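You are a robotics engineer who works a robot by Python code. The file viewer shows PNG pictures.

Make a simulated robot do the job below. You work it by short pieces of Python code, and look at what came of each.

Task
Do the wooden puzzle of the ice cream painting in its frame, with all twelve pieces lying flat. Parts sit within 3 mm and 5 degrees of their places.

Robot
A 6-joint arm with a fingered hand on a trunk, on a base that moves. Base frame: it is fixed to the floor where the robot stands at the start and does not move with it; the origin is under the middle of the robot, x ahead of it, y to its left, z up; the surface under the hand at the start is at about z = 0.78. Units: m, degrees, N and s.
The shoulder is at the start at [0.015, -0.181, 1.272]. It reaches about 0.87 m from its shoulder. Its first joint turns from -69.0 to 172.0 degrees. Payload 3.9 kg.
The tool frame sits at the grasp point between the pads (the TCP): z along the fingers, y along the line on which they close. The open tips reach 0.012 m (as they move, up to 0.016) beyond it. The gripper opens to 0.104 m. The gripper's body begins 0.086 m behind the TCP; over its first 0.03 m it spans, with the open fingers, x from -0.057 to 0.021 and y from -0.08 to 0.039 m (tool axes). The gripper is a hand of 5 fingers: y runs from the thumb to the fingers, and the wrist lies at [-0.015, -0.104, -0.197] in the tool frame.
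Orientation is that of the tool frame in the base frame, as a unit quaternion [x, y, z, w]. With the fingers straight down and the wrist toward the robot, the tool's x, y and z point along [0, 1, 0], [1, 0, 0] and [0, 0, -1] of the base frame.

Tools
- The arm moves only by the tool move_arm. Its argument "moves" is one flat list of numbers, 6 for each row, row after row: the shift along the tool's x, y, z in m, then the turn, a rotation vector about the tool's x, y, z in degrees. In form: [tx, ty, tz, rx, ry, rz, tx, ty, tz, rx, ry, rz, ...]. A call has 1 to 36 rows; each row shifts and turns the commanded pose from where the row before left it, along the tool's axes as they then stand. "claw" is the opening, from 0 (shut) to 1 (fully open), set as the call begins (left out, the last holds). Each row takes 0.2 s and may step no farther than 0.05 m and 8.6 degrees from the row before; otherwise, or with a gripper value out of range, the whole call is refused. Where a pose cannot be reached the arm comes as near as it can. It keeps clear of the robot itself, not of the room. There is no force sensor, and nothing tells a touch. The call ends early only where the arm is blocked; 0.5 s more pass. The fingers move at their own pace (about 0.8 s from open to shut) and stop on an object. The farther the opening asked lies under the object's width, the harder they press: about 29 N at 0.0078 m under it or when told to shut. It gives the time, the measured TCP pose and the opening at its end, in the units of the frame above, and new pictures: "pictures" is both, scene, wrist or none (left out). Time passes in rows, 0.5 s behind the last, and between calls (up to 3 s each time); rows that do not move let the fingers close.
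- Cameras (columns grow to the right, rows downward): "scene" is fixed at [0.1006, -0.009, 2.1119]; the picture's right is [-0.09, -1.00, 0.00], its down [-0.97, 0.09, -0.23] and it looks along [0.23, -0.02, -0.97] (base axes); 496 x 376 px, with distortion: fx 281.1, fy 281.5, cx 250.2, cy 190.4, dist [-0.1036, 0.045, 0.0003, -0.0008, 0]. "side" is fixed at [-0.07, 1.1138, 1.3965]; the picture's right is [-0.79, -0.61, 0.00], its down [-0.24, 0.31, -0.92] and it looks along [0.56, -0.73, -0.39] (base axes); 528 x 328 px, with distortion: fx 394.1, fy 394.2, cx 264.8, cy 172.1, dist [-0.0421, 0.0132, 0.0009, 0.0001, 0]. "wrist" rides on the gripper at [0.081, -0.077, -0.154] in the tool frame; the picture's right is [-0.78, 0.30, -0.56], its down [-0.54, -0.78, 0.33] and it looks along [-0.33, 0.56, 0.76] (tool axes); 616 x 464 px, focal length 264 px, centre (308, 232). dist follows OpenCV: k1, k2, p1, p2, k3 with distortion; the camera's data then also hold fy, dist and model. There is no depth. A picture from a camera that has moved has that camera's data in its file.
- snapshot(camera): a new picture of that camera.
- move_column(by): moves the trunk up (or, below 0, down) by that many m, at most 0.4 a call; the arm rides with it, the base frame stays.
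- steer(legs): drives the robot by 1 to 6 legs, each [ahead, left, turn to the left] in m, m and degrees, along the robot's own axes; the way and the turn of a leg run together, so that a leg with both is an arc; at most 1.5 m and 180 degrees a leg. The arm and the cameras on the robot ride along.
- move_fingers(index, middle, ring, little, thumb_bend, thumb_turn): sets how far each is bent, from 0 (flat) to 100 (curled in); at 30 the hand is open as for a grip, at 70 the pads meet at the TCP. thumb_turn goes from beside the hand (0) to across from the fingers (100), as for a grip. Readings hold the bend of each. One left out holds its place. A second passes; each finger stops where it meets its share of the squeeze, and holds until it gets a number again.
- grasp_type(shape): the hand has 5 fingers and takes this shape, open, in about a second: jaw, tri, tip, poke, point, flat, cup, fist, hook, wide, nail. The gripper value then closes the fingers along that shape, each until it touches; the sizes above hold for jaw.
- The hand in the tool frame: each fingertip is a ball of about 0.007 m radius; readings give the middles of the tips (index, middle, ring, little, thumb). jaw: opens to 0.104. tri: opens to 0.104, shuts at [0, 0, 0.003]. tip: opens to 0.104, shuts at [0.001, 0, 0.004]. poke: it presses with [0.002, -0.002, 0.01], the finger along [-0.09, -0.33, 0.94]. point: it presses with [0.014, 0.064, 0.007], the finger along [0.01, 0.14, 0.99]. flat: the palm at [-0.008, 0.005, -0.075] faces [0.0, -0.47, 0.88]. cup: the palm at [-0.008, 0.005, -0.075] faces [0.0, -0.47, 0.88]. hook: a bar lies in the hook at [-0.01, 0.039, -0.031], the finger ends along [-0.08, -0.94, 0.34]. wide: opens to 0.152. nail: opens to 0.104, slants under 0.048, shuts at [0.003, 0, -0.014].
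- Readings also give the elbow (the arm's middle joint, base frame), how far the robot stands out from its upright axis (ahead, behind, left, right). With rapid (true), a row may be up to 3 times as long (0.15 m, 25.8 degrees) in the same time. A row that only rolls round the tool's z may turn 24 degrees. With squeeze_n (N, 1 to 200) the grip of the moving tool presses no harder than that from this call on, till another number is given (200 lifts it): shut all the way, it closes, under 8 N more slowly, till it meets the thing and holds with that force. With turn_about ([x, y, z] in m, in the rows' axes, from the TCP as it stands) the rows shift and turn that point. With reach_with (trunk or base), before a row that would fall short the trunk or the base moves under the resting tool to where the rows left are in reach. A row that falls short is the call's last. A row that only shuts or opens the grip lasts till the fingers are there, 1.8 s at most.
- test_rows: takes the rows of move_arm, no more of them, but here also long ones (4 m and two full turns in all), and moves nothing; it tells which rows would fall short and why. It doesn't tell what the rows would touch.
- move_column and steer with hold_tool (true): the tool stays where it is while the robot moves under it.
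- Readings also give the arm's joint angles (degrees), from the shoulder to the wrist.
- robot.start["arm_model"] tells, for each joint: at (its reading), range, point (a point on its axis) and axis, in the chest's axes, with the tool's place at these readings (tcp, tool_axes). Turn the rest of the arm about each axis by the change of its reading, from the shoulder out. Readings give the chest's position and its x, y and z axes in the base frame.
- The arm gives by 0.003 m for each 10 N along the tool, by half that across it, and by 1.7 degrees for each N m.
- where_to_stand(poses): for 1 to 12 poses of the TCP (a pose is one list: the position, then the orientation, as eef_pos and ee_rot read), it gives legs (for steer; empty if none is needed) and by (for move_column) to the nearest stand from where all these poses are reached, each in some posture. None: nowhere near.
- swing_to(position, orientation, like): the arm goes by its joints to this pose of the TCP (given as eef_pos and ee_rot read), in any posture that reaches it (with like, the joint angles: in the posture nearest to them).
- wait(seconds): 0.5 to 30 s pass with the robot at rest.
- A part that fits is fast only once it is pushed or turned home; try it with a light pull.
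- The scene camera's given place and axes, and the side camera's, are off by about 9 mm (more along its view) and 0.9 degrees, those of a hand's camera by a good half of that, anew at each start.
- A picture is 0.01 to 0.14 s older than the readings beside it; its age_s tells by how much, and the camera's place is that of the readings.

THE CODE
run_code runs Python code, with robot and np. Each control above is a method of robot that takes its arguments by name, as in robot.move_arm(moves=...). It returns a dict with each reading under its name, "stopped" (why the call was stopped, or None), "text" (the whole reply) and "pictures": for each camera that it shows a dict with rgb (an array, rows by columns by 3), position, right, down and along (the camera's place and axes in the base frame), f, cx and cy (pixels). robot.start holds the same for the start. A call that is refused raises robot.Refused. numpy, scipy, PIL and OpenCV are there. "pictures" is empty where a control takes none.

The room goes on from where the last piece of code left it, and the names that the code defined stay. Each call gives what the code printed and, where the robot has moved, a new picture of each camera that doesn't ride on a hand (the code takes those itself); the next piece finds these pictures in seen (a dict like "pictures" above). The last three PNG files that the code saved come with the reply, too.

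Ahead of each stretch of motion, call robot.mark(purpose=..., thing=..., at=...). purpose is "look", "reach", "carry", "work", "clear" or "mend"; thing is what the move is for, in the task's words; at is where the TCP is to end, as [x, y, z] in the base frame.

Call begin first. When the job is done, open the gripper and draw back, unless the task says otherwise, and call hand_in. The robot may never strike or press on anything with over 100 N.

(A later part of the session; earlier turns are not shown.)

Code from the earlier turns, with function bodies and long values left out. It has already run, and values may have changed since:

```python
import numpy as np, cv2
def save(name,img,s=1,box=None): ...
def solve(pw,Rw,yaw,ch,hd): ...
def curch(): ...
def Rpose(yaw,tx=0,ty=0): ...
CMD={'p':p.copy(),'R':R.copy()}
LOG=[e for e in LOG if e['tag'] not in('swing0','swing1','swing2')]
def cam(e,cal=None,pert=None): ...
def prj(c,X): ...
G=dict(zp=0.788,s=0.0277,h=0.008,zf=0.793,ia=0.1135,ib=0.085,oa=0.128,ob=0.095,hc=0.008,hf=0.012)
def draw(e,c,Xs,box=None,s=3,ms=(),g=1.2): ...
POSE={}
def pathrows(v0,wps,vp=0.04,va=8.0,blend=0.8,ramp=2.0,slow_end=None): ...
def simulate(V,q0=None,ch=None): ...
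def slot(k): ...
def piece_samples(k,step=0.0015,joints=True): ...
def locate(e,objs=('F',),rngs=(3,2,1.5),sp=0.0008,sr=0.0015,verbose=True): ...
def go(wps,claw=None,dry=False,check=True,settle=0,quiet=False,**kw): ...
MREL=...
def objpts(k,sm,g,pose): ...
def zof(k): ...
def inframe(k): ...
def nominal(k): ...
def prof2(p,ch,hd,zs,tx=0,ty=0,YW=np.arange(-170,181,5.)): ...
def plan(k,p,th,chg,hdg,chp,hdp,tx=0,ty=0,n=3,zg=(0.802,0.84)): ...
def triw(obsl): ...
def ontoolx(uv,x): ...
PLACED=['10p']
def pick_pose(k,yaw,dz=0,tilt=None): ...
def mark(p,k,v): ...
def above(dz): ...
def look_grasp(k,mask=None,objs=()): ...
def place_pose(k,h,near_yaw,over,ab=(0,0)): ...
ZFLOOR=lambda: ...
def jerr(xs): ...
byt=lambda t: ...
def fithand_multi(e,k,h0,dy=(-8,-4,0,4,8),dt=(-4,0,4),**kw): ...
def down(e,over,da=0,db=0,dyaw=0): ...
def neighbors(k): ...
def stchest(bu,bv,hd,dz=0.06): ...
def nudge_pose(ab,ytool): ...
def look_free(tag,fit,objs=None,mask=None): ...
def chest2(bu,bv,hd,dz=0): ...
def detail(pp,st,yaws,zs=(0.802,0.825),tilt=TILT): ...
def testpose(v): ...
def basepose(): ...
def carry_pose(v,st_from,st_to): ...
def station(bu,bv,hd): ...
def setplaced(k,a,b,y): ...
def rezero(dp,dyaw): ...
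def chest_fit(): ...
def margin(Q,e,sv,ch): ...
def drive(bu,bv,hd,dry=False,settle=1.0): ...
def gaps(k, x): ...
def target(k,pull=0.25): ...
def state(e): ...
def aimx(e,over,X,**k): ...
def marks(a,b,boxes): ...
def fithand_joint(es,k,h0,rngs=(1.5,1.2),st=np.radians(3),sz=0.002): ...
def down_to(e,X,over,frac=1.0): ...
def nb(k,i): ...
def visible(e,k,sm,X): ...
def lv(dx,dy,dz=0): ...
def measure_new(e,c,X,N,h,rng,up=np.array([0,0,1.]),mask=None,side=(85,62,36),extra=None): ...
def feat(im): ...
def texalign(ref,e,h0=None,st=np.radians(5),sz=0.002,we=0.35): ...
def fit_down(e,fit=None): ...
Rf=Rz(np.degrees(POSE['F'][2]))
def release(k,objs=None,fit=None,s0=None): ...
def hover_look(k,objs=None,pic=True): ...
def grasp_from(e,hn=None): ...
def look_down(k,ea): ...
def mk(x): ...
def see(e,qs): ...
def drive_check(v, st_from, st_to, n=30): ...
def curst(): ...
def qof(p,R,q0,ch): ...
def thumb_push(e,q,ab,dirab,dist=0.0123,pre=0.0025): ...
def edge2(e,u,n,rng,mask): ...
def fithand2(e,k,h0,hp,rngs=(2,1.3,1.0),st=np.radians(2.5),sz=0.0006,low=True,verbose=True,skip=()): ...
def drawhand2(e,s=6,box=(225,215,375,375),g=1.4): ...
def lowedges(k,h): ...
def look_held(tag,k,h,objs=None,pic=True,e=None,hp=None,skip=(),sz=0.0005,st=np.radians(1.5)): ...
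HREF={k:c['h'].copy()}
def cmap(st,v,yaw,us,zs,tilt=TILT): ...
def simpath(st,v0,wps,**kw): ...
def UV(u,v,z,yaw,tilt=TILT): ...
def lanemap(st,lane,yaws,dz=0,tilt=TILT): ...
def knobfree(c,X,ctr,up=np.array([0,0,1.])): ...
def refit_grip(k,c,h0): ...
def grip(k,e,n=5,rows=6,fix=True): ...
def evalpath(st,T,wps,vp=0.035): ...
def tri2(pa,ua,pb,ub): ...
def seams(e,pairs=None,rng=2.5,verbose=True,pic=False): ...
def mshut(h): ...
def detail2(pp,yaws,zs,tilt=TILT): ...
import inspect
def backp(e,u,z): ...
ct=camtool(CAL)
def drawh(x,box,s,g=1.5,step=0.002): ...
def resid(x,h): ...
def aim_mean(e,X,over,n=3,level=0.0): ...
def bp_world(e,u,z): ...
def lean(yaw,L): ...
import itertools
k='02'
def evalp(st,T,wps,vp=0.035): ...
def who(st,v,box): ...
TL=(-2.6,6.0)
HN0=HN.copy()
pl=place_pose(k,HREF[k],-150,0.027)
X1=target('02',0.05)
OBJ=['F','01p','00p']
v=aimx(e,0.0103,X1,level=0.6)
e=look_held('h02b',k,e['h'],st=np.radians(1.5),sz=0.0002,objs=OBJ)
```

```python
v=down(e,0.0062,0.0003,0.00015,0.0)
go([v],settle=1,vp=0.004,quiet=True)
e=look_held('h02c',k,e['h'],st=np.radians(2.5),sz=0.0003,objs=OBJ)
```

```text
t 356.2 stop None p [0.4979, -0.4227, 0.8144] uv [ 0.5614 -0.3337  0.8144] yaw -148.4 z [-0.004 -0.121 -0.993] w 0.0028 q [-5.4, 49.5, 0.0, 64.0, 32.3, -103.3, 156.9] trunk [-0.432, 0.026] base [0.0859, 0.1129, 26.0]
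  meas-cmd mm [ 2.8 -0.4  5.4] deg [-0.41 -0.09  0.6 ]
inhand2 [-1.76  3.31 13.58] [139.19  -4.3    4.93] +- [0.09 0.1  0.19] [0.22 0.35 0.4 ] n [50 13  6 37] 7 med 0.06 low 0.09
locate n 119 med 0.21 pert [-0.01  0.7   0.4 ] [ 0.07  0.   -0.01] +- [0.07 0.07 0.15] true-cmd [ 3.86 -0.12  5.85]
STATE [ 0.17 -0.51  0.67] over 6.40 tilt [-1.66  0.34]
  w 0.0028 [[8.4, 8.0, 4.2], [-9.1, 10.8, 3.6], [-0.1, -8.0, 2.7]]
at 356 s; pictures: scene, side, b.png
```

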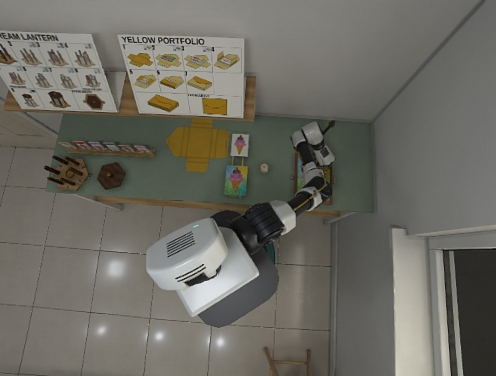

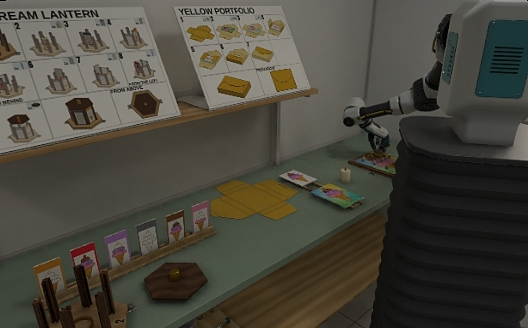

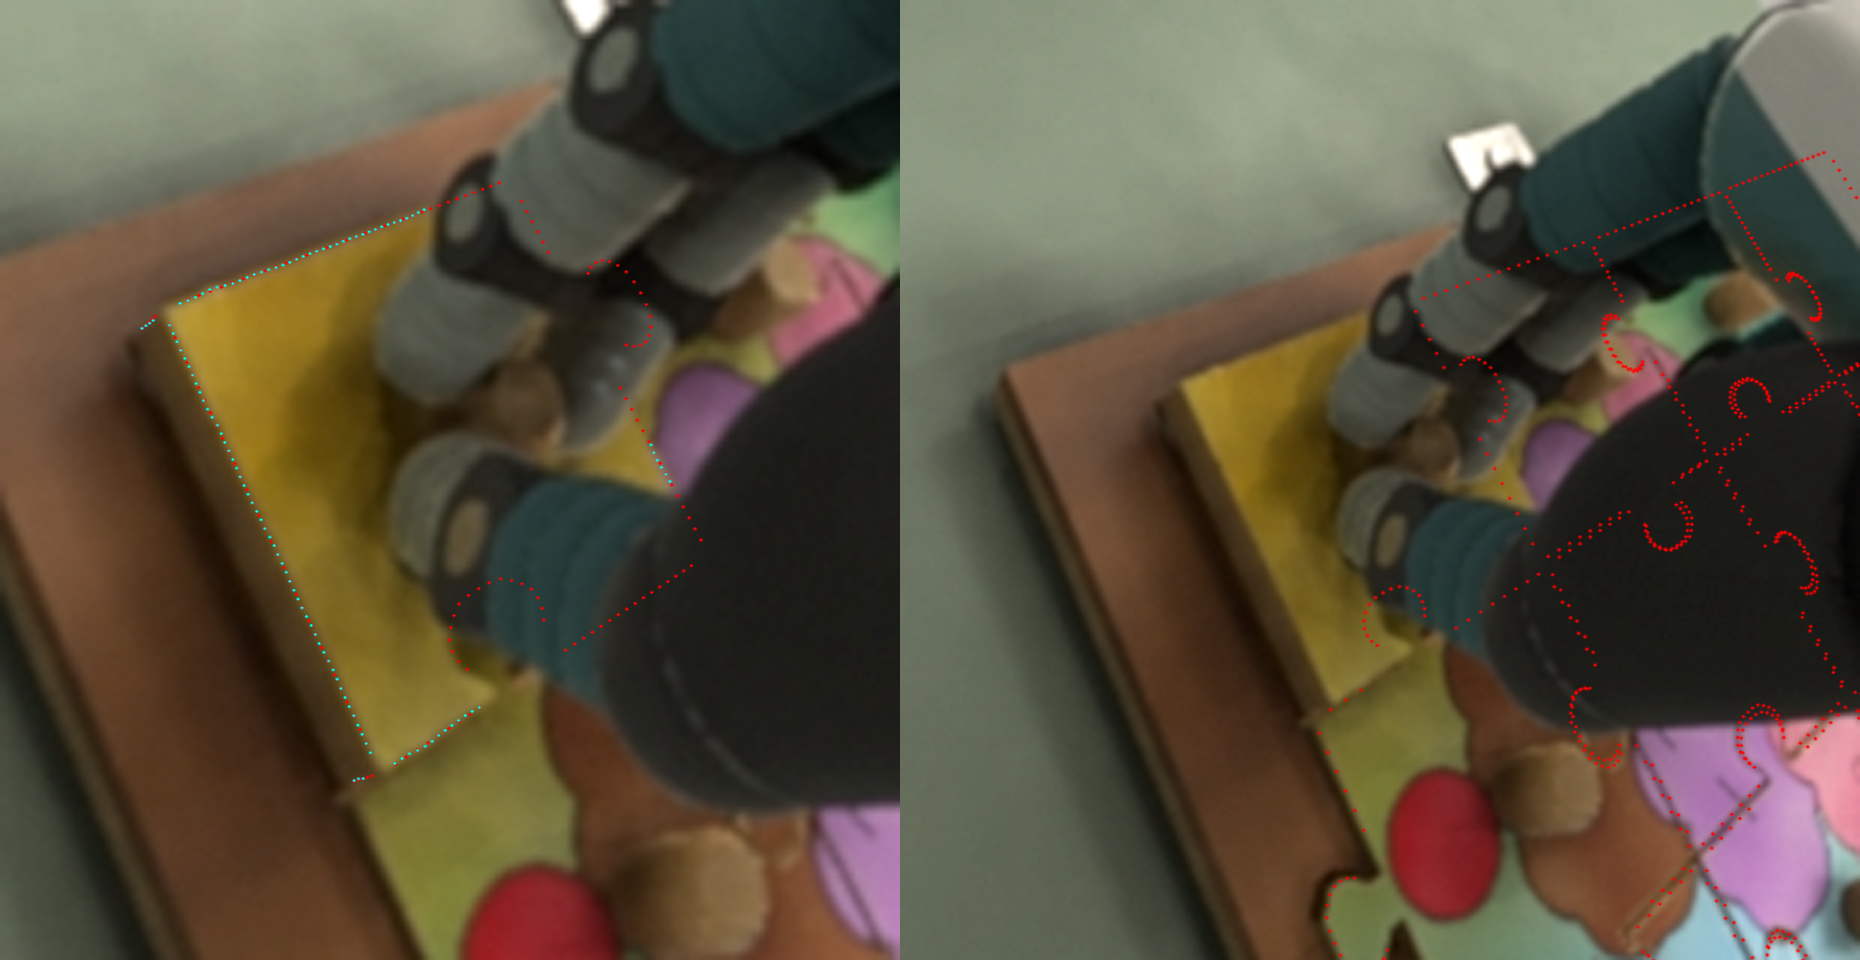

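```python
eb_=[x for x in LOG if x['tag']=='h02b'][-1]
for x in (eb_,e):
    y=dict(x); y['pert']=x['pert'].copy(); locate(y,['F']); s=state(y); print(x['tag'],s[0].round(2),round(s[1],2),s[2].round(2)); see(y,['01p','00p'])
save('b.png',np.hstack([drawh(x,(235,240,355,365),8,g=1.8,step=0.006) for x in (eb_,e)]))
```

```text
locate n 72 med 0.10 pert [-0.98  0.45  0.05] [-0.03  0.   -0.08] +- [0.09 0.11 0.21] true-cmd [ 4.5  -0.23  5.65]
h02b [ 0.03 -0.1  -0.08] 10.24 [ 0.73 -0.05]
01p [0.23 0.53 0.07] dz 0.00 +- [0.03 0.08 0.11 0.  ] n 59 med 0.05
00p [0.35 0.8  0.07] dz -0.00 +- [1.65 9.87 0.91 0.  ] n 12 med 0.02
locate n 73 med 0.10 pert [0.1 0.8 0.4] [-0.01  0.   -0.1 ] +- [0.09 0.1  0.2 ] true-cmd [ 3.97 -0.02  5.86]
h02c [ 0.25 -0.42  0.59] 6.4 [-1.67  0.41]
01p [0.35 0.39 0.31] dz 0.00 +- [0.03 0.09 0.11 0.  ] n 59 med 0.06
00p [ 0.41  0.8  -0.03] dz -0.00 +- [1.68 9.86 1.02 0.  ] n 11 med 0.01
at 356 s; pictures: b.png
```

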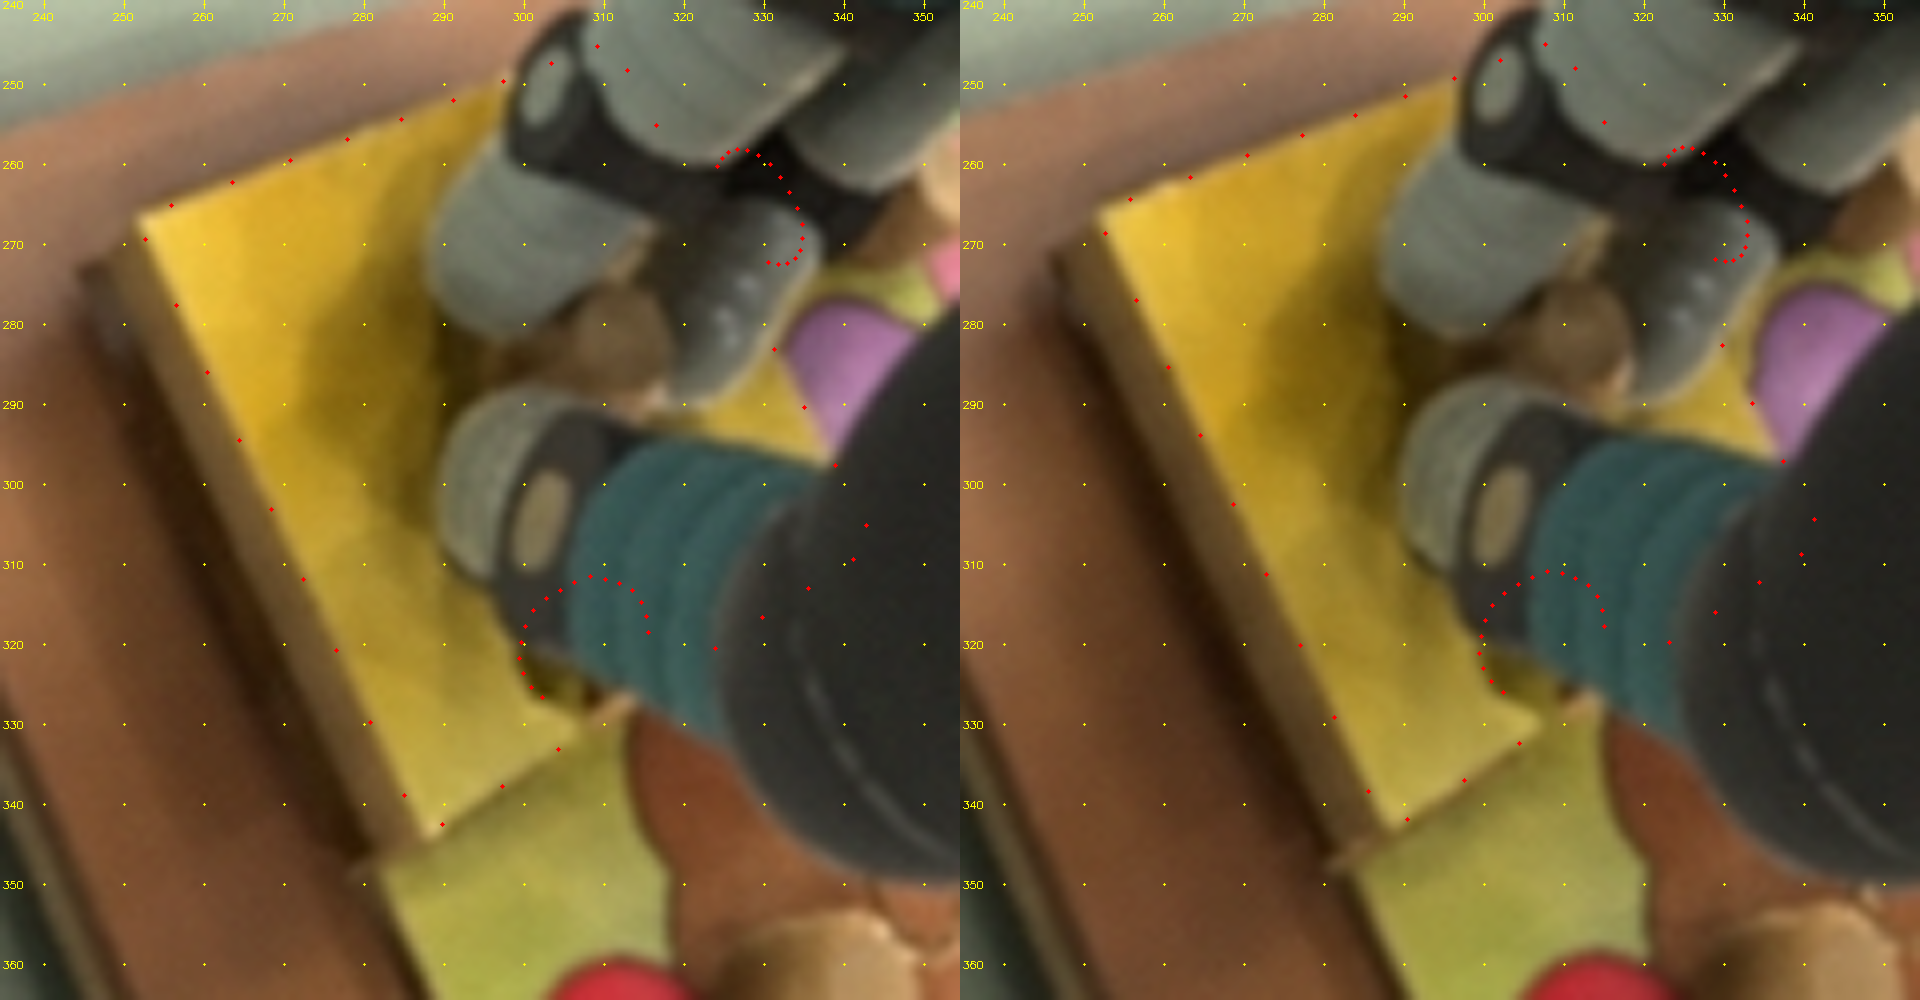

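```python
HREF[k]=0.5*(HREF[k]+e['h']); HREF[k][:4]=e['h'][:4]; HREF[k][2]=0.0134
v=aim_mean(e,np.array([-0.25,0.3,0.1]),0.0030,level=0.5)
go([v],settle=1,vp=0.003,quiet=True)
e=look_held('h02d',k,e['h'],st=np.radians(2.5),sz=0.0003,objs=['F'])
see(e,['01p'])
```

```text
move [-0.25  0.74 -3.33] [-0.52 -0.52 -0.67]
t 357.6 stop None p [0.4985, -0.4218, 0.8138] uv [ 0.5619 -0.3328  0.8138] yaw -149.1 z [-0.017 -0.119 -0.993] w 0.0013 q [-3.6, 48.6, 0.0, 61.9, 31.0, -103.7, 156.1] trunk [-0.432, 0.026] base [0.0859, 0.1129, 26.0]
  meas-cmd mm [ 3.5 -0.2  8.1] deg [-0.58 -0.21  0.36]
inhand2 [-1.6   2.98 13.74] [139.87  -4.26   4.85] +- [0.1  0.11 0.2 ] [0.23 0.37 0.43] n [50 13  5 37] 2 med 0.06 low 0.68
locate n 77 med 0.08 pert [-0.43  0.87 -0.71] [ 0.01 -0.01  0.06] +- [0.08 0.1  0.19] true-cmd [4.66 0.72 7.06]
STATE [0.71 1.24 0.53] over 4.14 tilt [-1.19  0.6 ]
  w 0.0013 [[9.3, 8.2, 5.6], [-9.9, 11.3, 4.9], [0.3, -9.3, 2.8]]
01p [0.39 0.65 0.38] dz 0.00 +- [0.03 0.09 0.11 0.  ] n 57 med 0.07
at 358 s; pictures: scene, side, b.png
```

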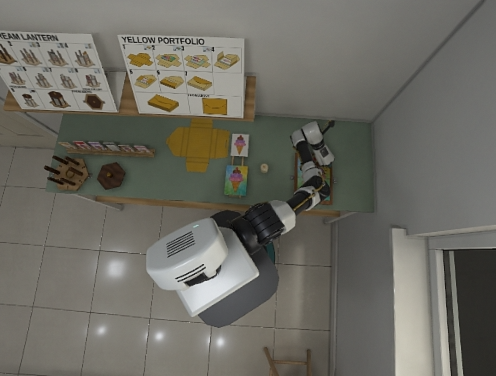

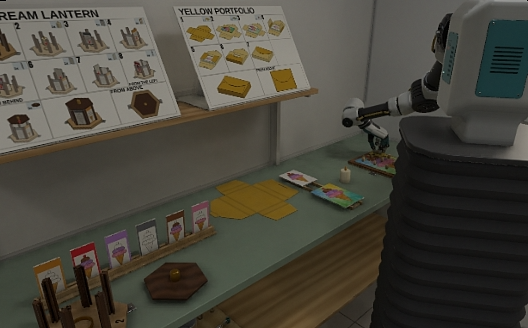

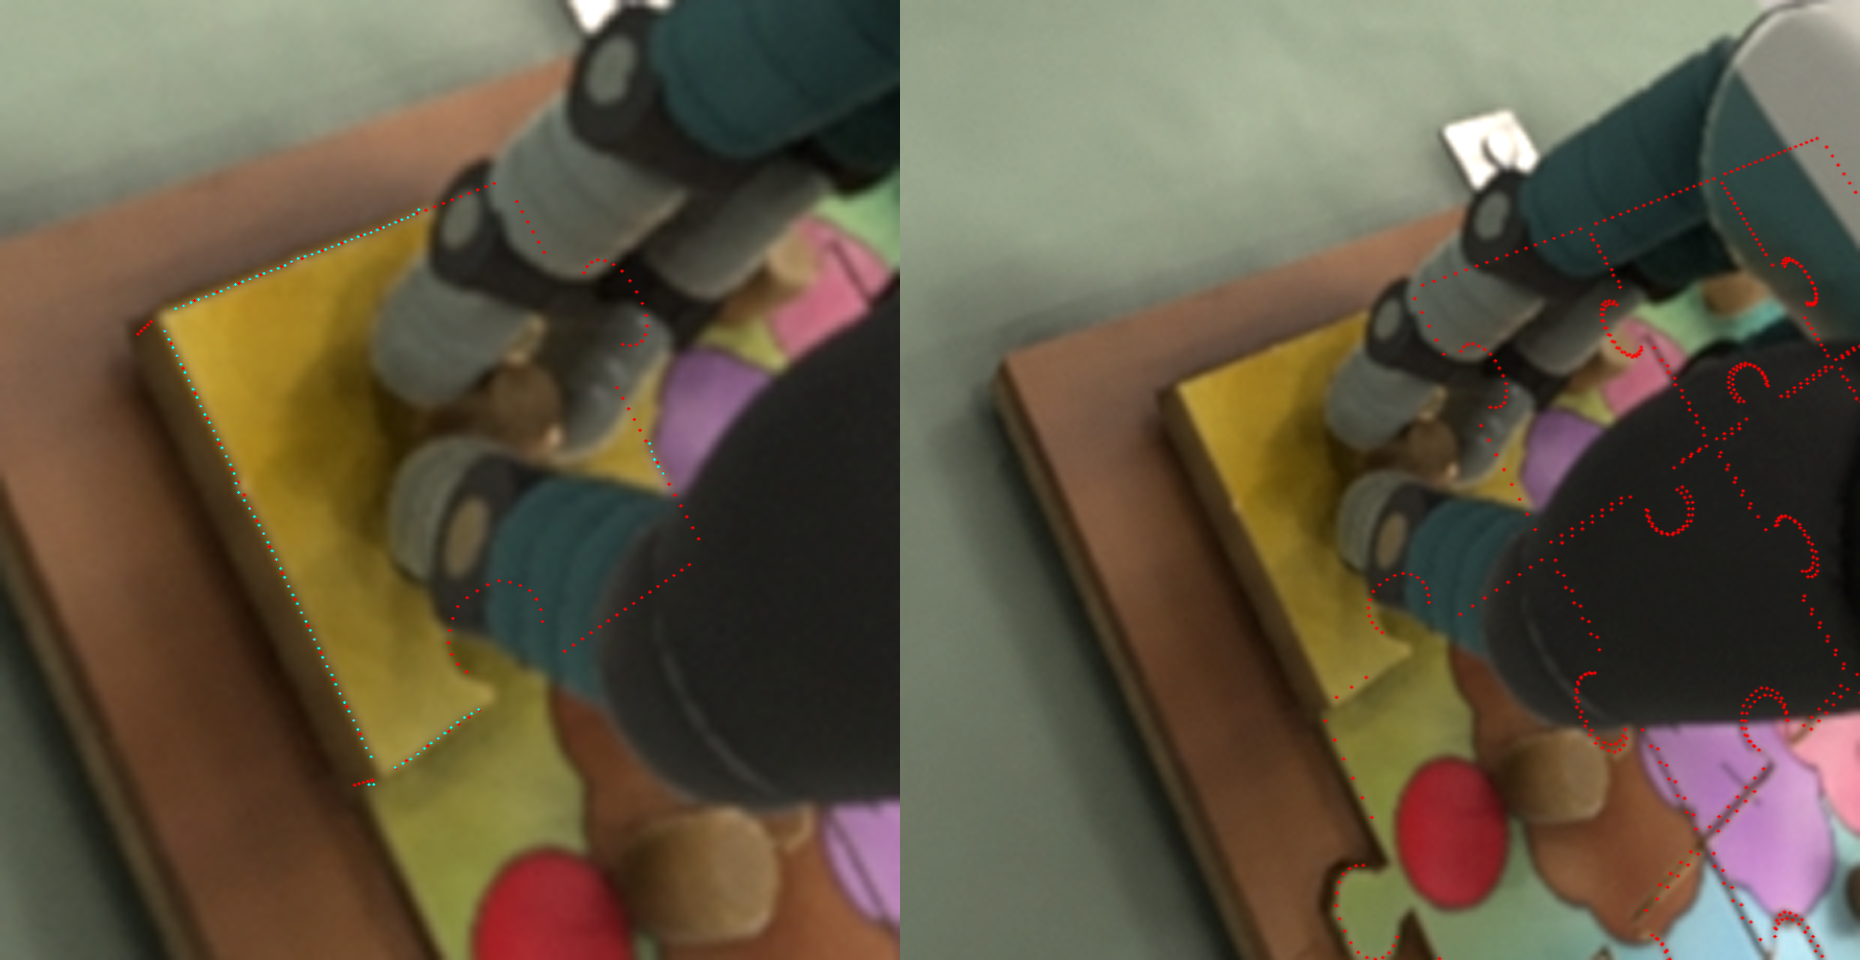

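```python
HREF[k][:2]=e['h'][:2]; HREF[k][3:]=e['h'][3:]
v=CMD['v']+np.r_[Rf@np.array([-0.0008,-0.0004,0]),-0.3,0,0]; v2=v+[0,0,-0.0008,0,0,0]
go([v,v2],settle=1,vp=0.002,quiet=True)
e=look_held('h02e',k,e['h'],st=np.radians(2.5),sz=0.0003,objs=['F'])
see(e,['01p'])
```

```text
t 358.5 stop None p [0.4982, -0.4218, 0.8113] uv [ 0.5616 -0.3328  0.8113] yaw -149.4 z [-0.016 -0.117 -0.993] w 0.0013 q [-3.0, 48.3, 0.0, 61.0, 30.9, -103.6, 156.0] trunk [-0.432, 0.026] base [0.0859, 0.1129, 26.0]
  meas-cmd mm [4.1 0.  6.4] deg [-0.48 -0.28  0.4 ]
inhand2 [-1.71  3.21 13.84] [139.46  -5.46   4.47] +- [0.1  0.12 0.22] [0.26 0.48 0.51] n [50 13  6 37] 0 med 0.06 low nan
locate n 77 med 0.06 pert [0.13 0.26 0.68] [0.01 0.02 0.01] +- [0.09 0.09 0.19] true-cmd [4.92 0.72 5.9 ]
STATE [-0.29  1.02 -0.48] over 2.09 tilt [-0.   -0.28]
  w 0.0013 [[10.5, 8.3, 4.6], [-9.9, 11.3, 4.9], [-0.3, -8.1, 2.4]]
01p [0.36 0.56 0.38] dz 0.00 +- [0.03 0.08 0.11 0.  ] n 58 med 0.05
at 359 s; pictures: scene, side, b.png
```

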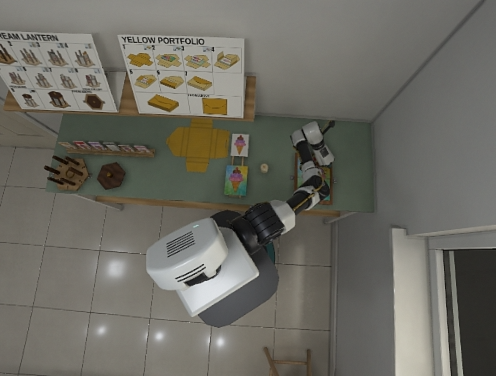

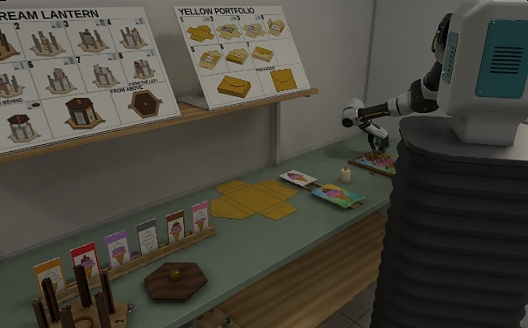

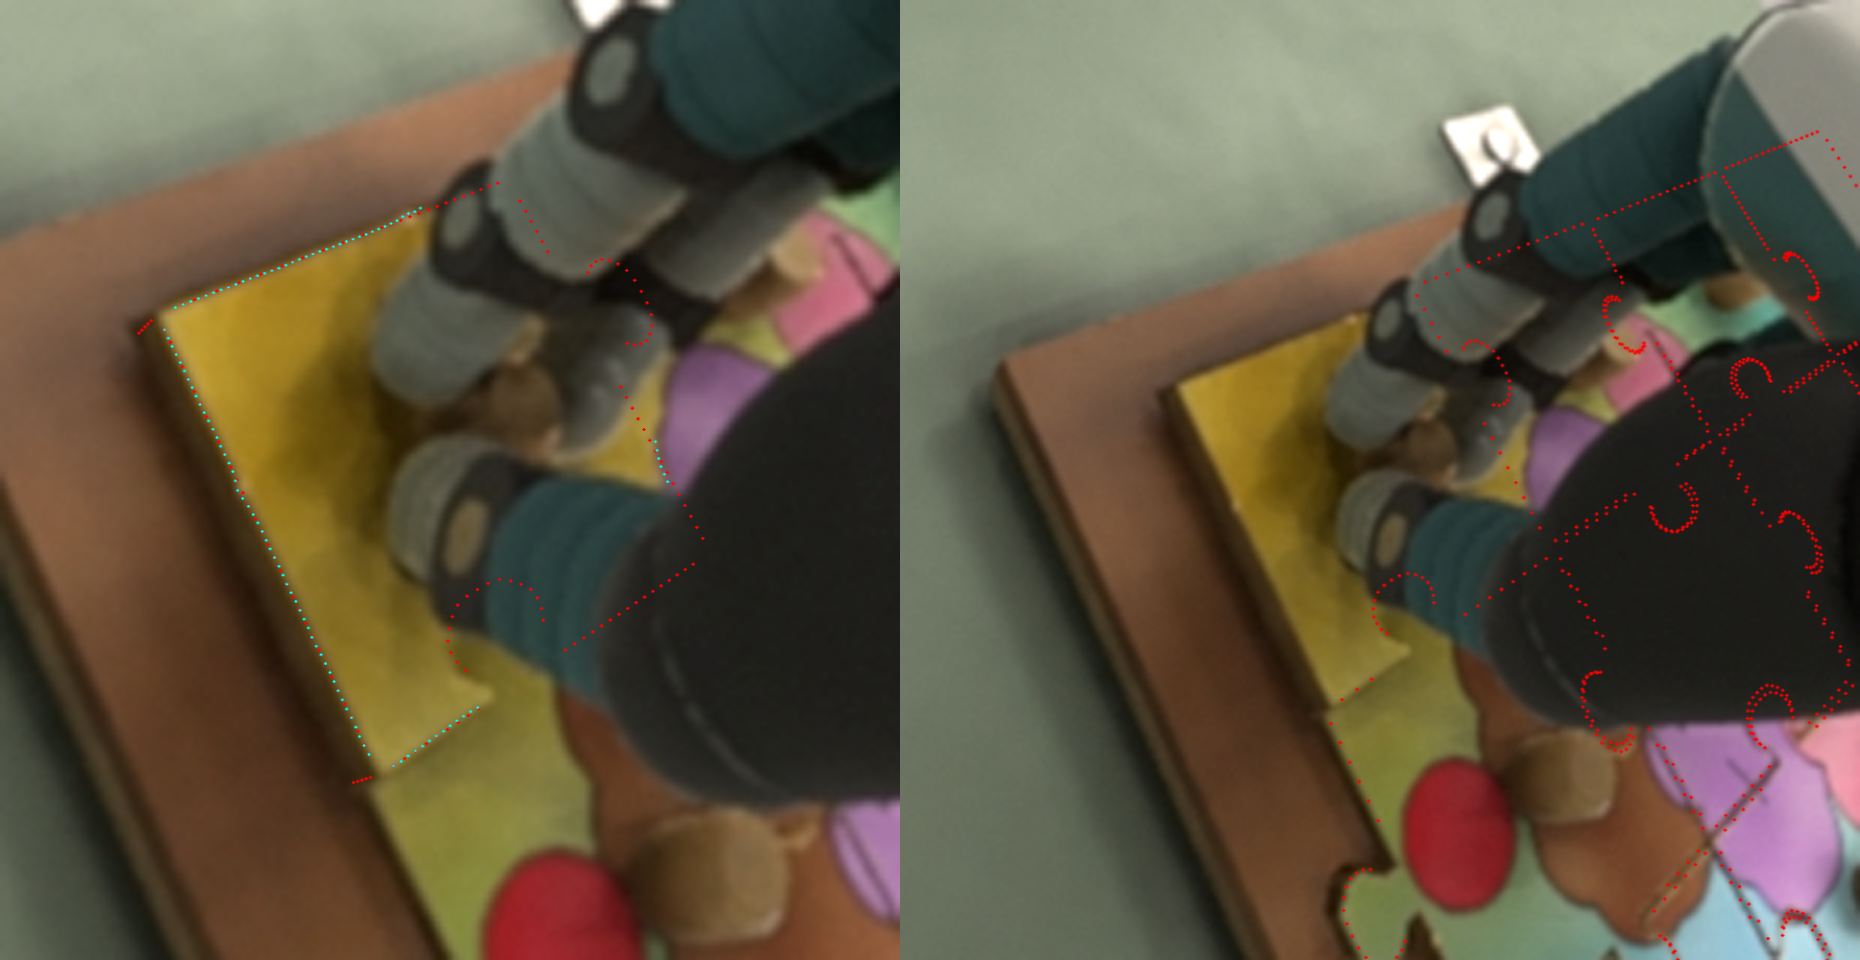

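```python
v=down(e,-0.0004,0.0002,-0.0007,0.3)
go([v],settle=1,vp=0.003,quiet=True)
e=look_held('h02f',k,e['h'],st=np.radians(1.5),sz=0.0003,objs=['F'],skip=(2,))
print(fit_down(e,['01p']))
```

```text
t 359.5 stop None p [0.4976, -0.4225, 0.8089] uv [ 0.5611 -0.3336  0.8089] yaw -149.0 z [-0.016 -0.117 -0.993] w 0.0012 q [-3.0, 48.2, 0.0, 60.6, 30.5, -103.1, 155.4] trunk [-0.432, 0.026] base [0.0859, 0.1129, 26.0]
  meas-cmd mm [3.4 0.1 6.5] deg [-0.48 -0.26  0.51]
inhand2 [-1.63  2.96 13.65] [138.99  -5.46   4.71] +- [0.11 0.14 0.27] [0.23 0.78 0.6 ] n [50 13  0 37] 5 med 0.06 low 0.34
locate n 73 med 0.07 pert [1.21 0.98 0.46] [ 0.05 -0.01  0.02] +- [0.09 0.09 0.2 ] true-cmd [4.46 0.05 6.66]
STATE [-0.21 -0.33 -0.45] over 0.55 tilt [-0.   -0.42]
  w 0.0012 [[10.5, 8.3, 4.6], [-9.3, 9.9, 4.4], [-0.3, -8.1, 2.4]]
02p [-0.49 -0.45 -0.25] dz 0.00 +- [0.03 0.05 0.11 0.  ] n 86 med 0.05
01p [0.39 0.4  0.37] dz 0.00 +- [0.03 0.09 0.11 0.  ] n 59 med 0.08
{'02p': array([-0.49343216, -0.45430312, -0.25184967]), '01p': array([0.38828605, 0.39923467, 0.37179344])}
at 360 s; pictures: scene, side, b.png
```

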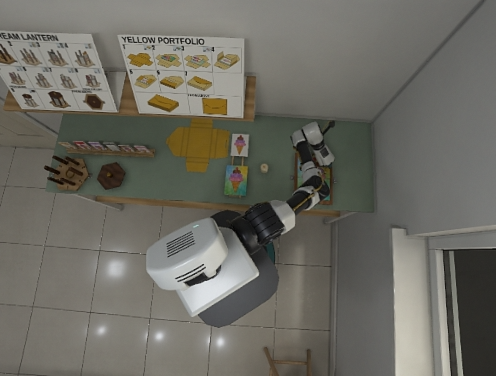

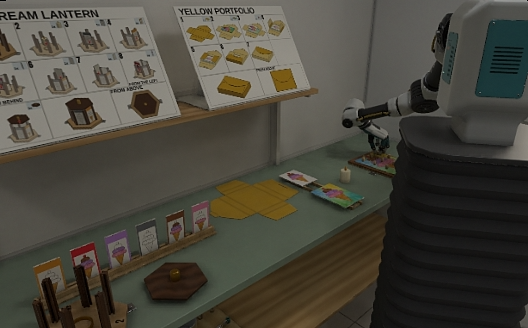

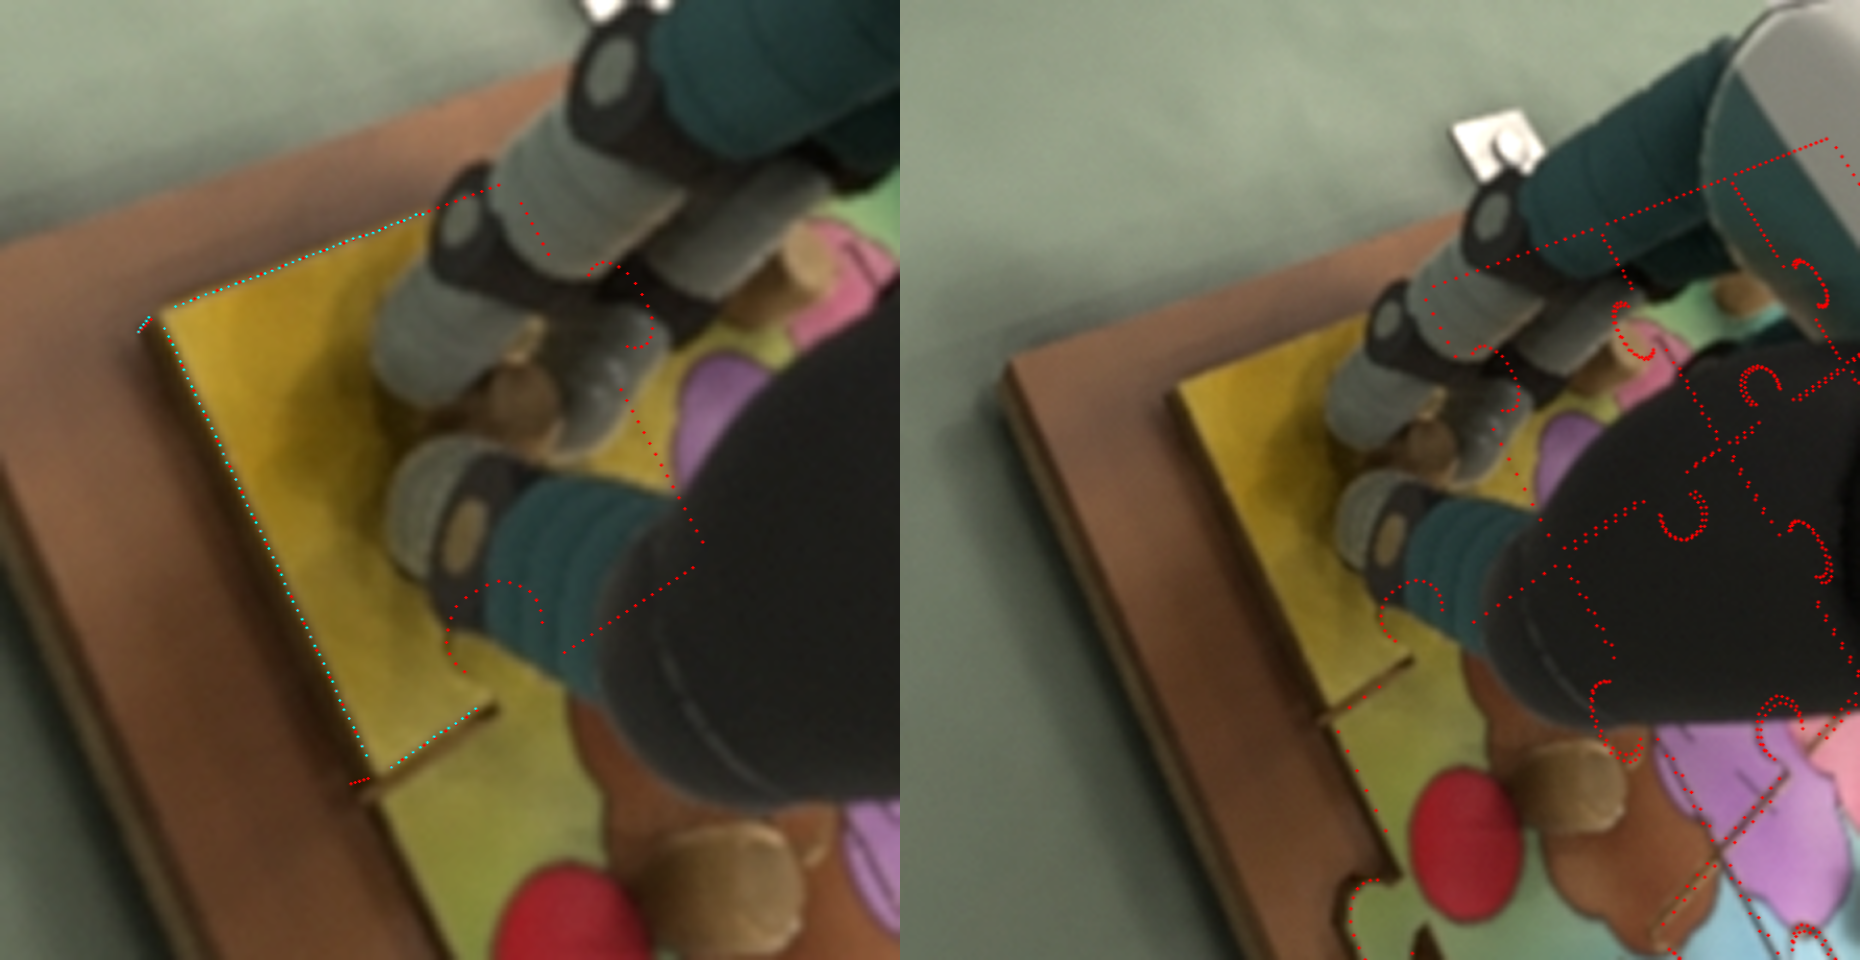

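```python
e=release('02',objs=['F'],fit=['01p','00p'],s0=np.array([-0.3,-0.2,-0.2]))
seams(e);
```

```text
locate n 68 med 0.07 pert [1.2  1.01 0.25] [ 0.05 -0.01  0.03] +- [0.09 0.09 0.2 ] true-cmd [4.48 0.07 6.63]
02p [ 0.67  0.67 -0.06] dz 0.00 +- [0.03 0.06 0.12 0.  ] n 86 med 0.06
01p [0.51 0.31 0.55] dz 0.00 +- [0.03 0.08 0.11 0.  ] n 59 med 0.07
00p [0.39 0.8  0.2 ] dz -0.00 +- [1.65 9.87 1.1  0.  ] n 10 med 0.01
seam 10 20 a t-20: -0.25 (dark 0.30, n5) t+10: 0.13 (dark 0.22, n5)
seam 10 11 b t+18: -0.00 (dark 0.29, n13)
seam 00 10 a t-14: 0.18 (dark 0.43, n20) t+18: 0.27 (dark 0.37, n14)
seam 00 01 b t-21: -0.20 (dark 0.12, n3) t+15: 0.40 (dark 0.26, n20)
seam 02 12 a t-13: 0.89 (dark 0.25, n11)
at 361 s; pictures: scene, side, b.png
```

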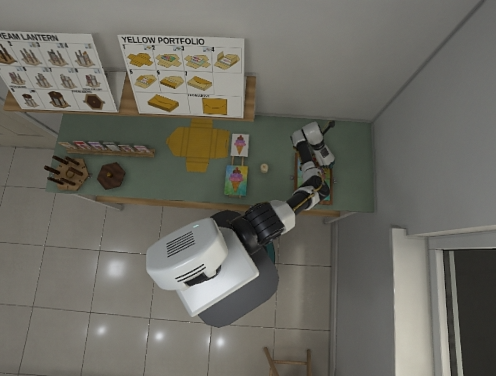

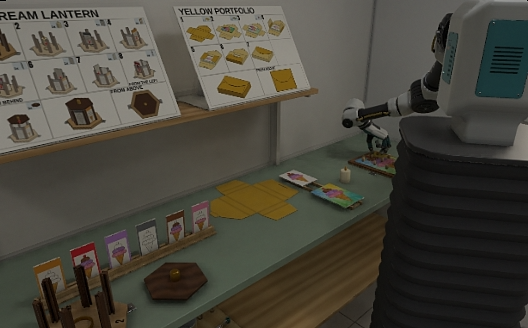

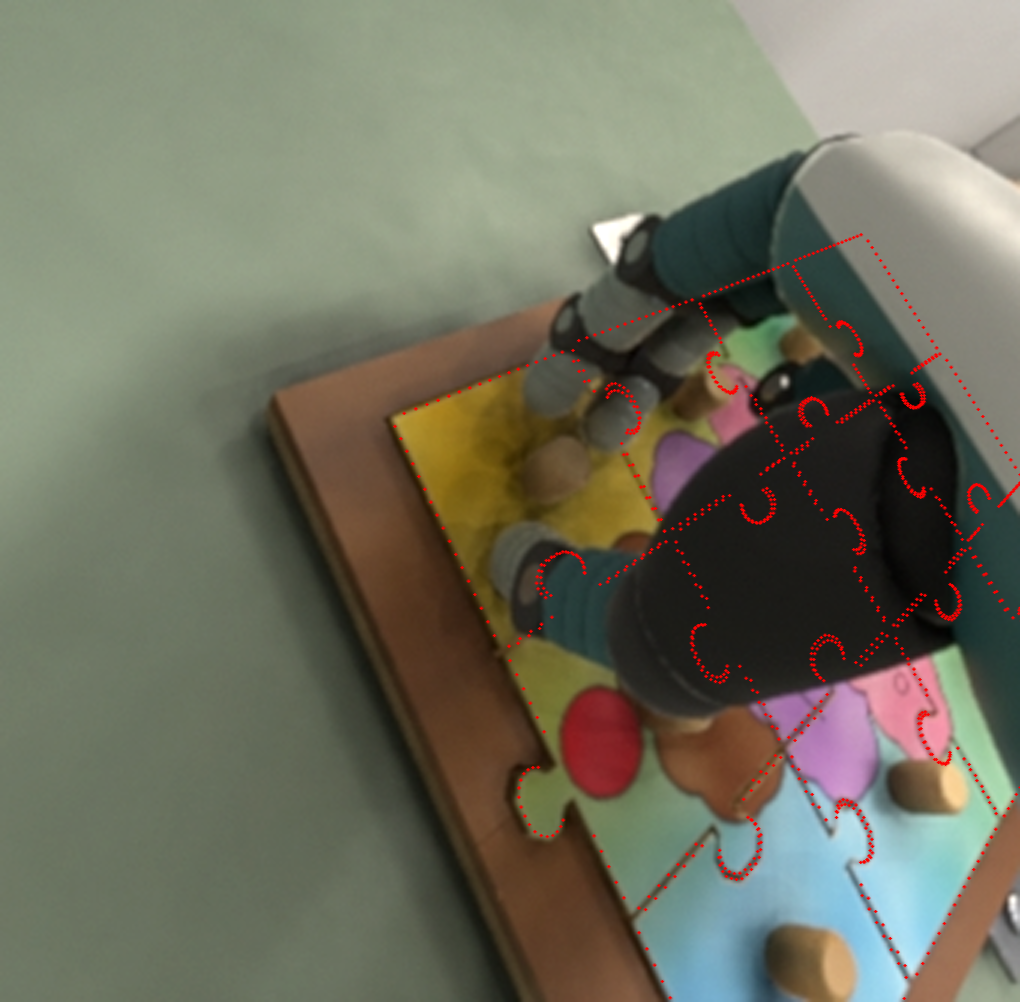

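```python
HN=HN0
C4=np.array([slot('00')+Rf@np.array([0.035,0.035,0]),slot('02')+Rf@np.array([0.035,-0.035,0]),slot('30')+Rf@np.array([-0.035,0.035,0]),slot('32')+Rf@np.array([-0.035,-0.035,0])])
ch=curch(); hd=basepose()[1]; cand=[]
for u_,v_,z_,y_,ty_ in itertools.product(np.arange(0.36,0.64,0.03),np.arange(-0.36,-0.05,0.03),(0.88,0.90,0.92,0.94),range(-170,-89,10),(6,15,25)):
    vv=UV(u_,v_,z_,y_,(-2.6,ty_)); R=Rpose(*vv[3:]); Xt=(C4-vv[:3])@R
    if (((Xt-ct[0])@ct[1])[:,2]<0.05).any(): continue
    p=prj(ct,Xt)
    if p[:,0].min()>12 and p[:,0].max()<285 and p[:,1].min()>12 and p[:,1].max()<452: cand.append((cv2.contourArea(p[[0,1,3,2]].astype(np.float32)),vv,(round(u_,2),round(v_,2),z_,y_,ty_)))
print(len(cand)); cand.sort(key=lambda c_:-c_[0]); 
P_=np.array([c_[1] for c_ in cand]); Q,er,sv=solve(P_[:,:3],np.array([Rpose(*v[3:]) for v in P_]),P_[:,3],ch,hd); m=margin(Q,er,sv,ch)
n=0
for i in range(len(cand)):
    if m[i]>0.8: print(round(cand[i][0]),[float(x) for x in cand[i][2]],round(m[i],2),Q[i].round(0)); n+=1
    if n>14: break
```

```text
102
at 361 s; pictures: none, as the robot has not moved
```

```python
cand=[]
for u_,v_,z_,y_,tx_,ty_ in itertools.product(np.arange(0.40,0.72,0.03),np.arange(-0.45,-0.02,0.03),(0.88,0.91,0.94,0.97),range(-170,-19,15),(-15,0,15),(-15,0,15)):
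    vv=UV(u_,v_,z_,y_,(tx_,ty_)); R=Rpose(*vv[3:]); Xt=(C4-vv[:3])@R
    if (((Xt-ct[0])@ct[1])[:,2]<0.05).any(): continue
    p=prj(ct,Xt)
    if p[:,0].min()>12 and p[:,0].max()<288 and p[:,1].min()>12 and p[:,1].max()<452: cand.append((cv2.contourArea(p[[0,1,3,2]].astype(np.float32)),vv,(round(u_,2),round(v_,2),z_,y_,tx_,ty_)))
print(len(cand)); cand.sort(key=lambda c_:-c_[0]); 
P_=np.array([c_[1] for c_ in cand]); Q,er,sv=solve(P_[:,:3],np.array([Rpose(*v[3:]) for v in P_]),P_[:,3],ch,hd); m=margin(Q,er,sv,ch)
n=0
for i in range(len(cand)):
    if m[i]>0.5: print(round(cand[i][0]),[float(x) for x in cand[i][2]],round(m[i],2),Q[i].round(0)); n+=1
    if n>20: break
```

```text
876
at 361 s; pictures: none, as the robot has not moved
```

```python
print(np.sort(m)[::-1][:5])
etri=[x for x in LOG if x['tag']=='h10'][-1]; print(etri['w'],[ (x['tag'],x['w']) for x in LOG[:6]])
MO=MREL.copy().astype(np.uint8); cv2.fillPoly(MO,[np.array([(275,370),(300,330),(340,320),(420,340),(380,400),(300,420)],np.int32),np.array([(290,190),(330,170),(400,165),(400,230),(300,240)],np.int32)],1); MO=MO.astype(bool)
PTS=np.array([[slot(q[:2])+Rf@np.array([a,b,0.0034]) for a in (-0.025,0,0.025) for b in (-0.025,0,0.025)] for q in PLACED]).reshape(-1,3)
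cand=[]
for u_,v_,z_,y_,tl in itertools.product(np.arange(0.44,0.72,0.03),np.arange(-0.45,-0.05,0.03),(0.88,0.91,0.94,0.97),range(-170,-19,10),((-2.6,6),(-15,6),(10,6),(-2.6,-10),(-2.6,20))):
    vv=UV(u_,v_,z_,y_,tl); R=Rpose(*vv[3:]); Xt=(PTS-vv[:3])@R
    if (((Xt-ct[0])@ct[1])[:,2]<0.05).any(): continue
    p=prj(ct,Xt); ok=(p[:,0]>4)&(p[:,0]<611)&(p[:,1]>4)&(p[:,1]<459); pi=p.clip(0,[615,463]).astype(int); ok&=~MO[pi[:,1],pi[:,0]]
    f=ok.reshape(12,9).mean(1)
    if f.mean()>0.7: cand.append((f.mean()+0.3*f.min(),vv,(round(u_,2),round(v_,2),z_,y_,*tl,round(f.mean(),2),round(f.min(),2))))
print(len(cand)); cand.sort(key=lambda c_:-c_[0]); cand=cand[:4000]
P_=np.array([c_[1] for c_ in cand]); Q,er,sv=solve(P_[:,:3],np.array([Rpose(*v[3:]) for v in P_]),P_[:,3],ch,hd); m=margin(Q,er,sv,ch)
n=0
for i in range(len(cand)):
    if m[i]>0.4: print([float(x) for x in cand[i][2]],round(m[i],2),Q[i].round(0)); n+=1
    if n>20: break
```

```text
[ 0.02011909 -0.00121456 -0.77674233 -0.94060001 -1.00917705]
0.038 [('start', 0.1038), ('held', 0.1038), ('tri', 0.1021), ('swing', 0.1021), ('h10', 0.038), ('g10', 0.038)]
9601
at 361 s; pictures: none, as the robot has not moved
```

```python
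grid=list(itertools.product(np.arange(0.44,0.72,0.04),np.arange(-0.42,-0.05,0.04),(0.87,0.90,0.93),range(-150,-19,15),((-2.6,6),(-15,6),(-25,6),(-15,20),(-2.6,20),(-15,-10))))
P_=np.array([UV(*g) for g in grid]); Q,er,sv=solve(P_[:,:3],np.array([Rpose(*v[3:]) for v in P_]),P_[:,3],ch,hd); m=margin(Q,er,sv,ch); print(len(grid),(m>0.5).sum())
cand=[]
for i in np.where(m>0.5)[0]:
    vv=P_[i]; R=Rpose(*vv[3:]); Xt=(PTS-vv[:3])@R
    p=prj(ct,Xt); ok=(p[:,0]>4)&(p[:,0]<611)&(p[:,1]>4)&(p[:,1]<459)&(((Xt-ct[0])@ct[1])[:,2]>0.05); pi=p.clip(0,[615,463]).astype(int); ok&=~MO[pi[:,1],pi[:,0]]
    f=ok.reshape(12,9).mean(1); cand.append((f.mean()+0.3*f.min(),i,round(f.mean(),2),round(f.min(),2)))
cand.sort(reverse=True)
for c_ in cand[:15]: print(np.round(grid[c_[1]][:4],2),grid[c_[1]][4],c_[2:],round(m[c_[1]],2),Q[c_[1]].round(0))
```

```text
11340 2613
[  0.44  -0.22   0.9  -75.  ] (-15, -10) (np.float64(0.93), np.float64(0.56)) 0.57 [ -47.   46.    0.  125.   -5. -110.  123.]
[  0.44  -0.26   0.87 -75.  ] (-15, -10) (np.float64(0.91), np.float64(0.56)) 0.73 [ -53.   52.    0.  119.   -1. -100.  131.]
[  0.44  -0.26   0.87 -90.  ] (-15, -10) (np.float64(0.91), np.float64(0.56)) 0.61 [ -45.   51.    0.  117.   10. -110.  137.]
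[   0.44   -0.26    0.87 -105.  ] (-15, 6) (np.float64(0.88), np.float64(0.56)) 0.57 [ -46.   49.    0.  118.    9. -110.  157.]
[  0.44  -0.18   0.93 -60.  ] (-15, -10) (np.float64(0.9), np.float64(0.33)) 0.77 [ -48.   40.    0.  132.  -19. -107.  106.]
[  0.44  -0.22   0.87 -75.  ] (-15, -10) (np.float64(0.86), np.float64(0.44)) 1.13 [ -42.   37.    0.  118.  -13. -106.  116.]
[  0.44  -0.22   0.9  -90.  ] (-15, 6) (np.float64(0.85), np.float64(0.44)) 0.6 [ -48.   45.    0.  126.   -6. -110.  144.]
[  0.44  -0.26   0.9  -90.  ] (-25, 6) (np.float64(0.86), np.float64(0.33)) 0.55 [ -48.   41.    0.  119.  -16. -111.  140.]
[  0.44  -0.22   0.87 -60.  ] (-15, -10) (np.float64(0.82), np.float64(0.33)) 1.44 [-51.  40.   0. 121. -20. -93. 113.]
[  0.44  -0.26   0.87 -90.  ] (-25, 6) (np.float64(0.84), np.float64(0.22)) 1.18 [ -43.   34.    0.  112.  -22. -106.  136.]
[  0.44  -0.26   0.87 -90.  ] (-15, 6) (np.float64(0.84), np.float64(0.22)) 0.79 [ -54.   50.    0.  120.   -2. -100.  152.]
[  0.44  -0.14   0.93 -60.  ] (-15, -10) (np.float64(0.81), np.float64(0.33)) 1.1 [ -36.   22.    0.  130.  -34. -106.   88.]
[  0.44  -0.18   0.93 -75.  ] (-15, 6) (np.float64(0.78), np.float64(0.33)) 0.77 [ -50.   39.    0.  133.  -20. -106.  128.]
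[  0.44  -0.26   0.9  -75.  ] (-25, 6) (np.float64(0.84), np.float64(0.11)) 0.92 [-59.  45.   0. 121. -24. -98. 141.]
[  0.44  -0.18   0.9  -60.  ] (-15, -10) (np.float64(0.81), np.float64(0.22)) 1.5 [ -44.   32.    0.  126.  -25. -101.  102.]
at 361 s; pictures: none, as the robot has not moved
```

```python
grid=list(itertools.product((0.38,0.40,0.42,0.44),(-0.24,-0.21,-0.18,-0.15),(0.89,0.91),(-80,-70,-60,-50),((-15,-10),(-15,0),(-10,-10),(-22,-10),(-15,-18))))
P_=np.array([UV(*g) for g in grid]); Q,er,sv=solve(P_[:,:3],np.array([Rpose(*v[3:]) for v in P_]),P_[:,3],ch,hd); m=margin(Q,er,sv,ch); cand=[]
for i in np.where(m>0.7)[0]:
    vv=P_[i]; R=Rpose(*vv[3:]); Xt=(PTS-vv[:3])@R
    p=prj(ct,Xt); ok=(p[:,0]>4)&(p[:,0]<611)&(p[:,1]>4)&(p[:,1]<459)&(((Xt-ct[0])@ct[1])[:,2]>0.05); pi=p.clip(0,[615,463]).astype(int); ok&=~MO[pi[:,1],pi[:,0]]
    f=ok.reshape(12,9).mean(1); cand.append((f.mean()+0.3*f.min(),i,round(float(f.mean()),2),round(float(f.min()),2)))
cand.sort(reverse=True)
for c_ in cand[:8]:
    V=pathrows(CMD['v'],[above(0.035),UV(0.52,-0.27,0.865,-110,(-8,2)),P_[c_[1]]]); Qs,er_,jm,cl=simulate(V)
    print(grid[c_[1]],c_[2:],round(m[c_[1]],2),Q[c_[1]].round(0),round(er_,4),round(jm,1),cl,np.abs(np.diff(Qs,axis=0)).max().round(0))
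```

```text
(0.4, -0.18, 0.91, -70, (-22, -10)) (1.0, 1.0) 1.08 [ -41.   18.    0.  125.  -41. -106.   98.] 0.0 0.1 {'self': (0.043, 13)} 15.0
(0.4, -0.21, 0.91, -60, (-15, -18)) (1.0, 1.0) 1.08 [ -52.   36.    0.  130.  -22. -106.  103.] 0.0 6.1 {} 14.0
(0.4, -0.21, 0.91, -70, (-22, -10)) (1.0, 1.0) 1.0 [ -47.   28.    0.  126.  -33. -107.  107.] 0.0 2.2 {} 14.0
(0.4, -0.24, 0.91, -70, (-22, -10)) (1.0, 1.0) 1.04 [ -55.   38.    0.  127.  -23. -107.  119.] 0.0 5.6 {} 14.0
(0.4, -0.24, 0.89, -60, (-15, -18)) (1.0, 1.0) 0.93 [ -58.   43.    0.  126.  -16. -101.  113.] 0.0 8.3 {} 12.0
(0.4, -0.24, 0.89, -70, (-15, -18)) (1.0, 1.0) 0.75 [ -52.   43.    0.  125.   -9. -109.  116.] 0.0 5.8 {} 12.0
(0.38, -0.18, 0.91, -70, (-22, -10)) (1.0, 1.0) 1.31 [ -44.   15.    0.  126.  -45. -105.   98.] 0.0 0.1 {'self': (0.032, 13)} 16.0
(0.38, -0.21, 0.91, -50, (-15, -18)) (1.0, 1.0) 0.7 [-60.  34.   0. 132. -31. -96. 100.] 0.0028 5.6 {} 14.0
at 361 s; pictures: none, as the robot has not moved
```

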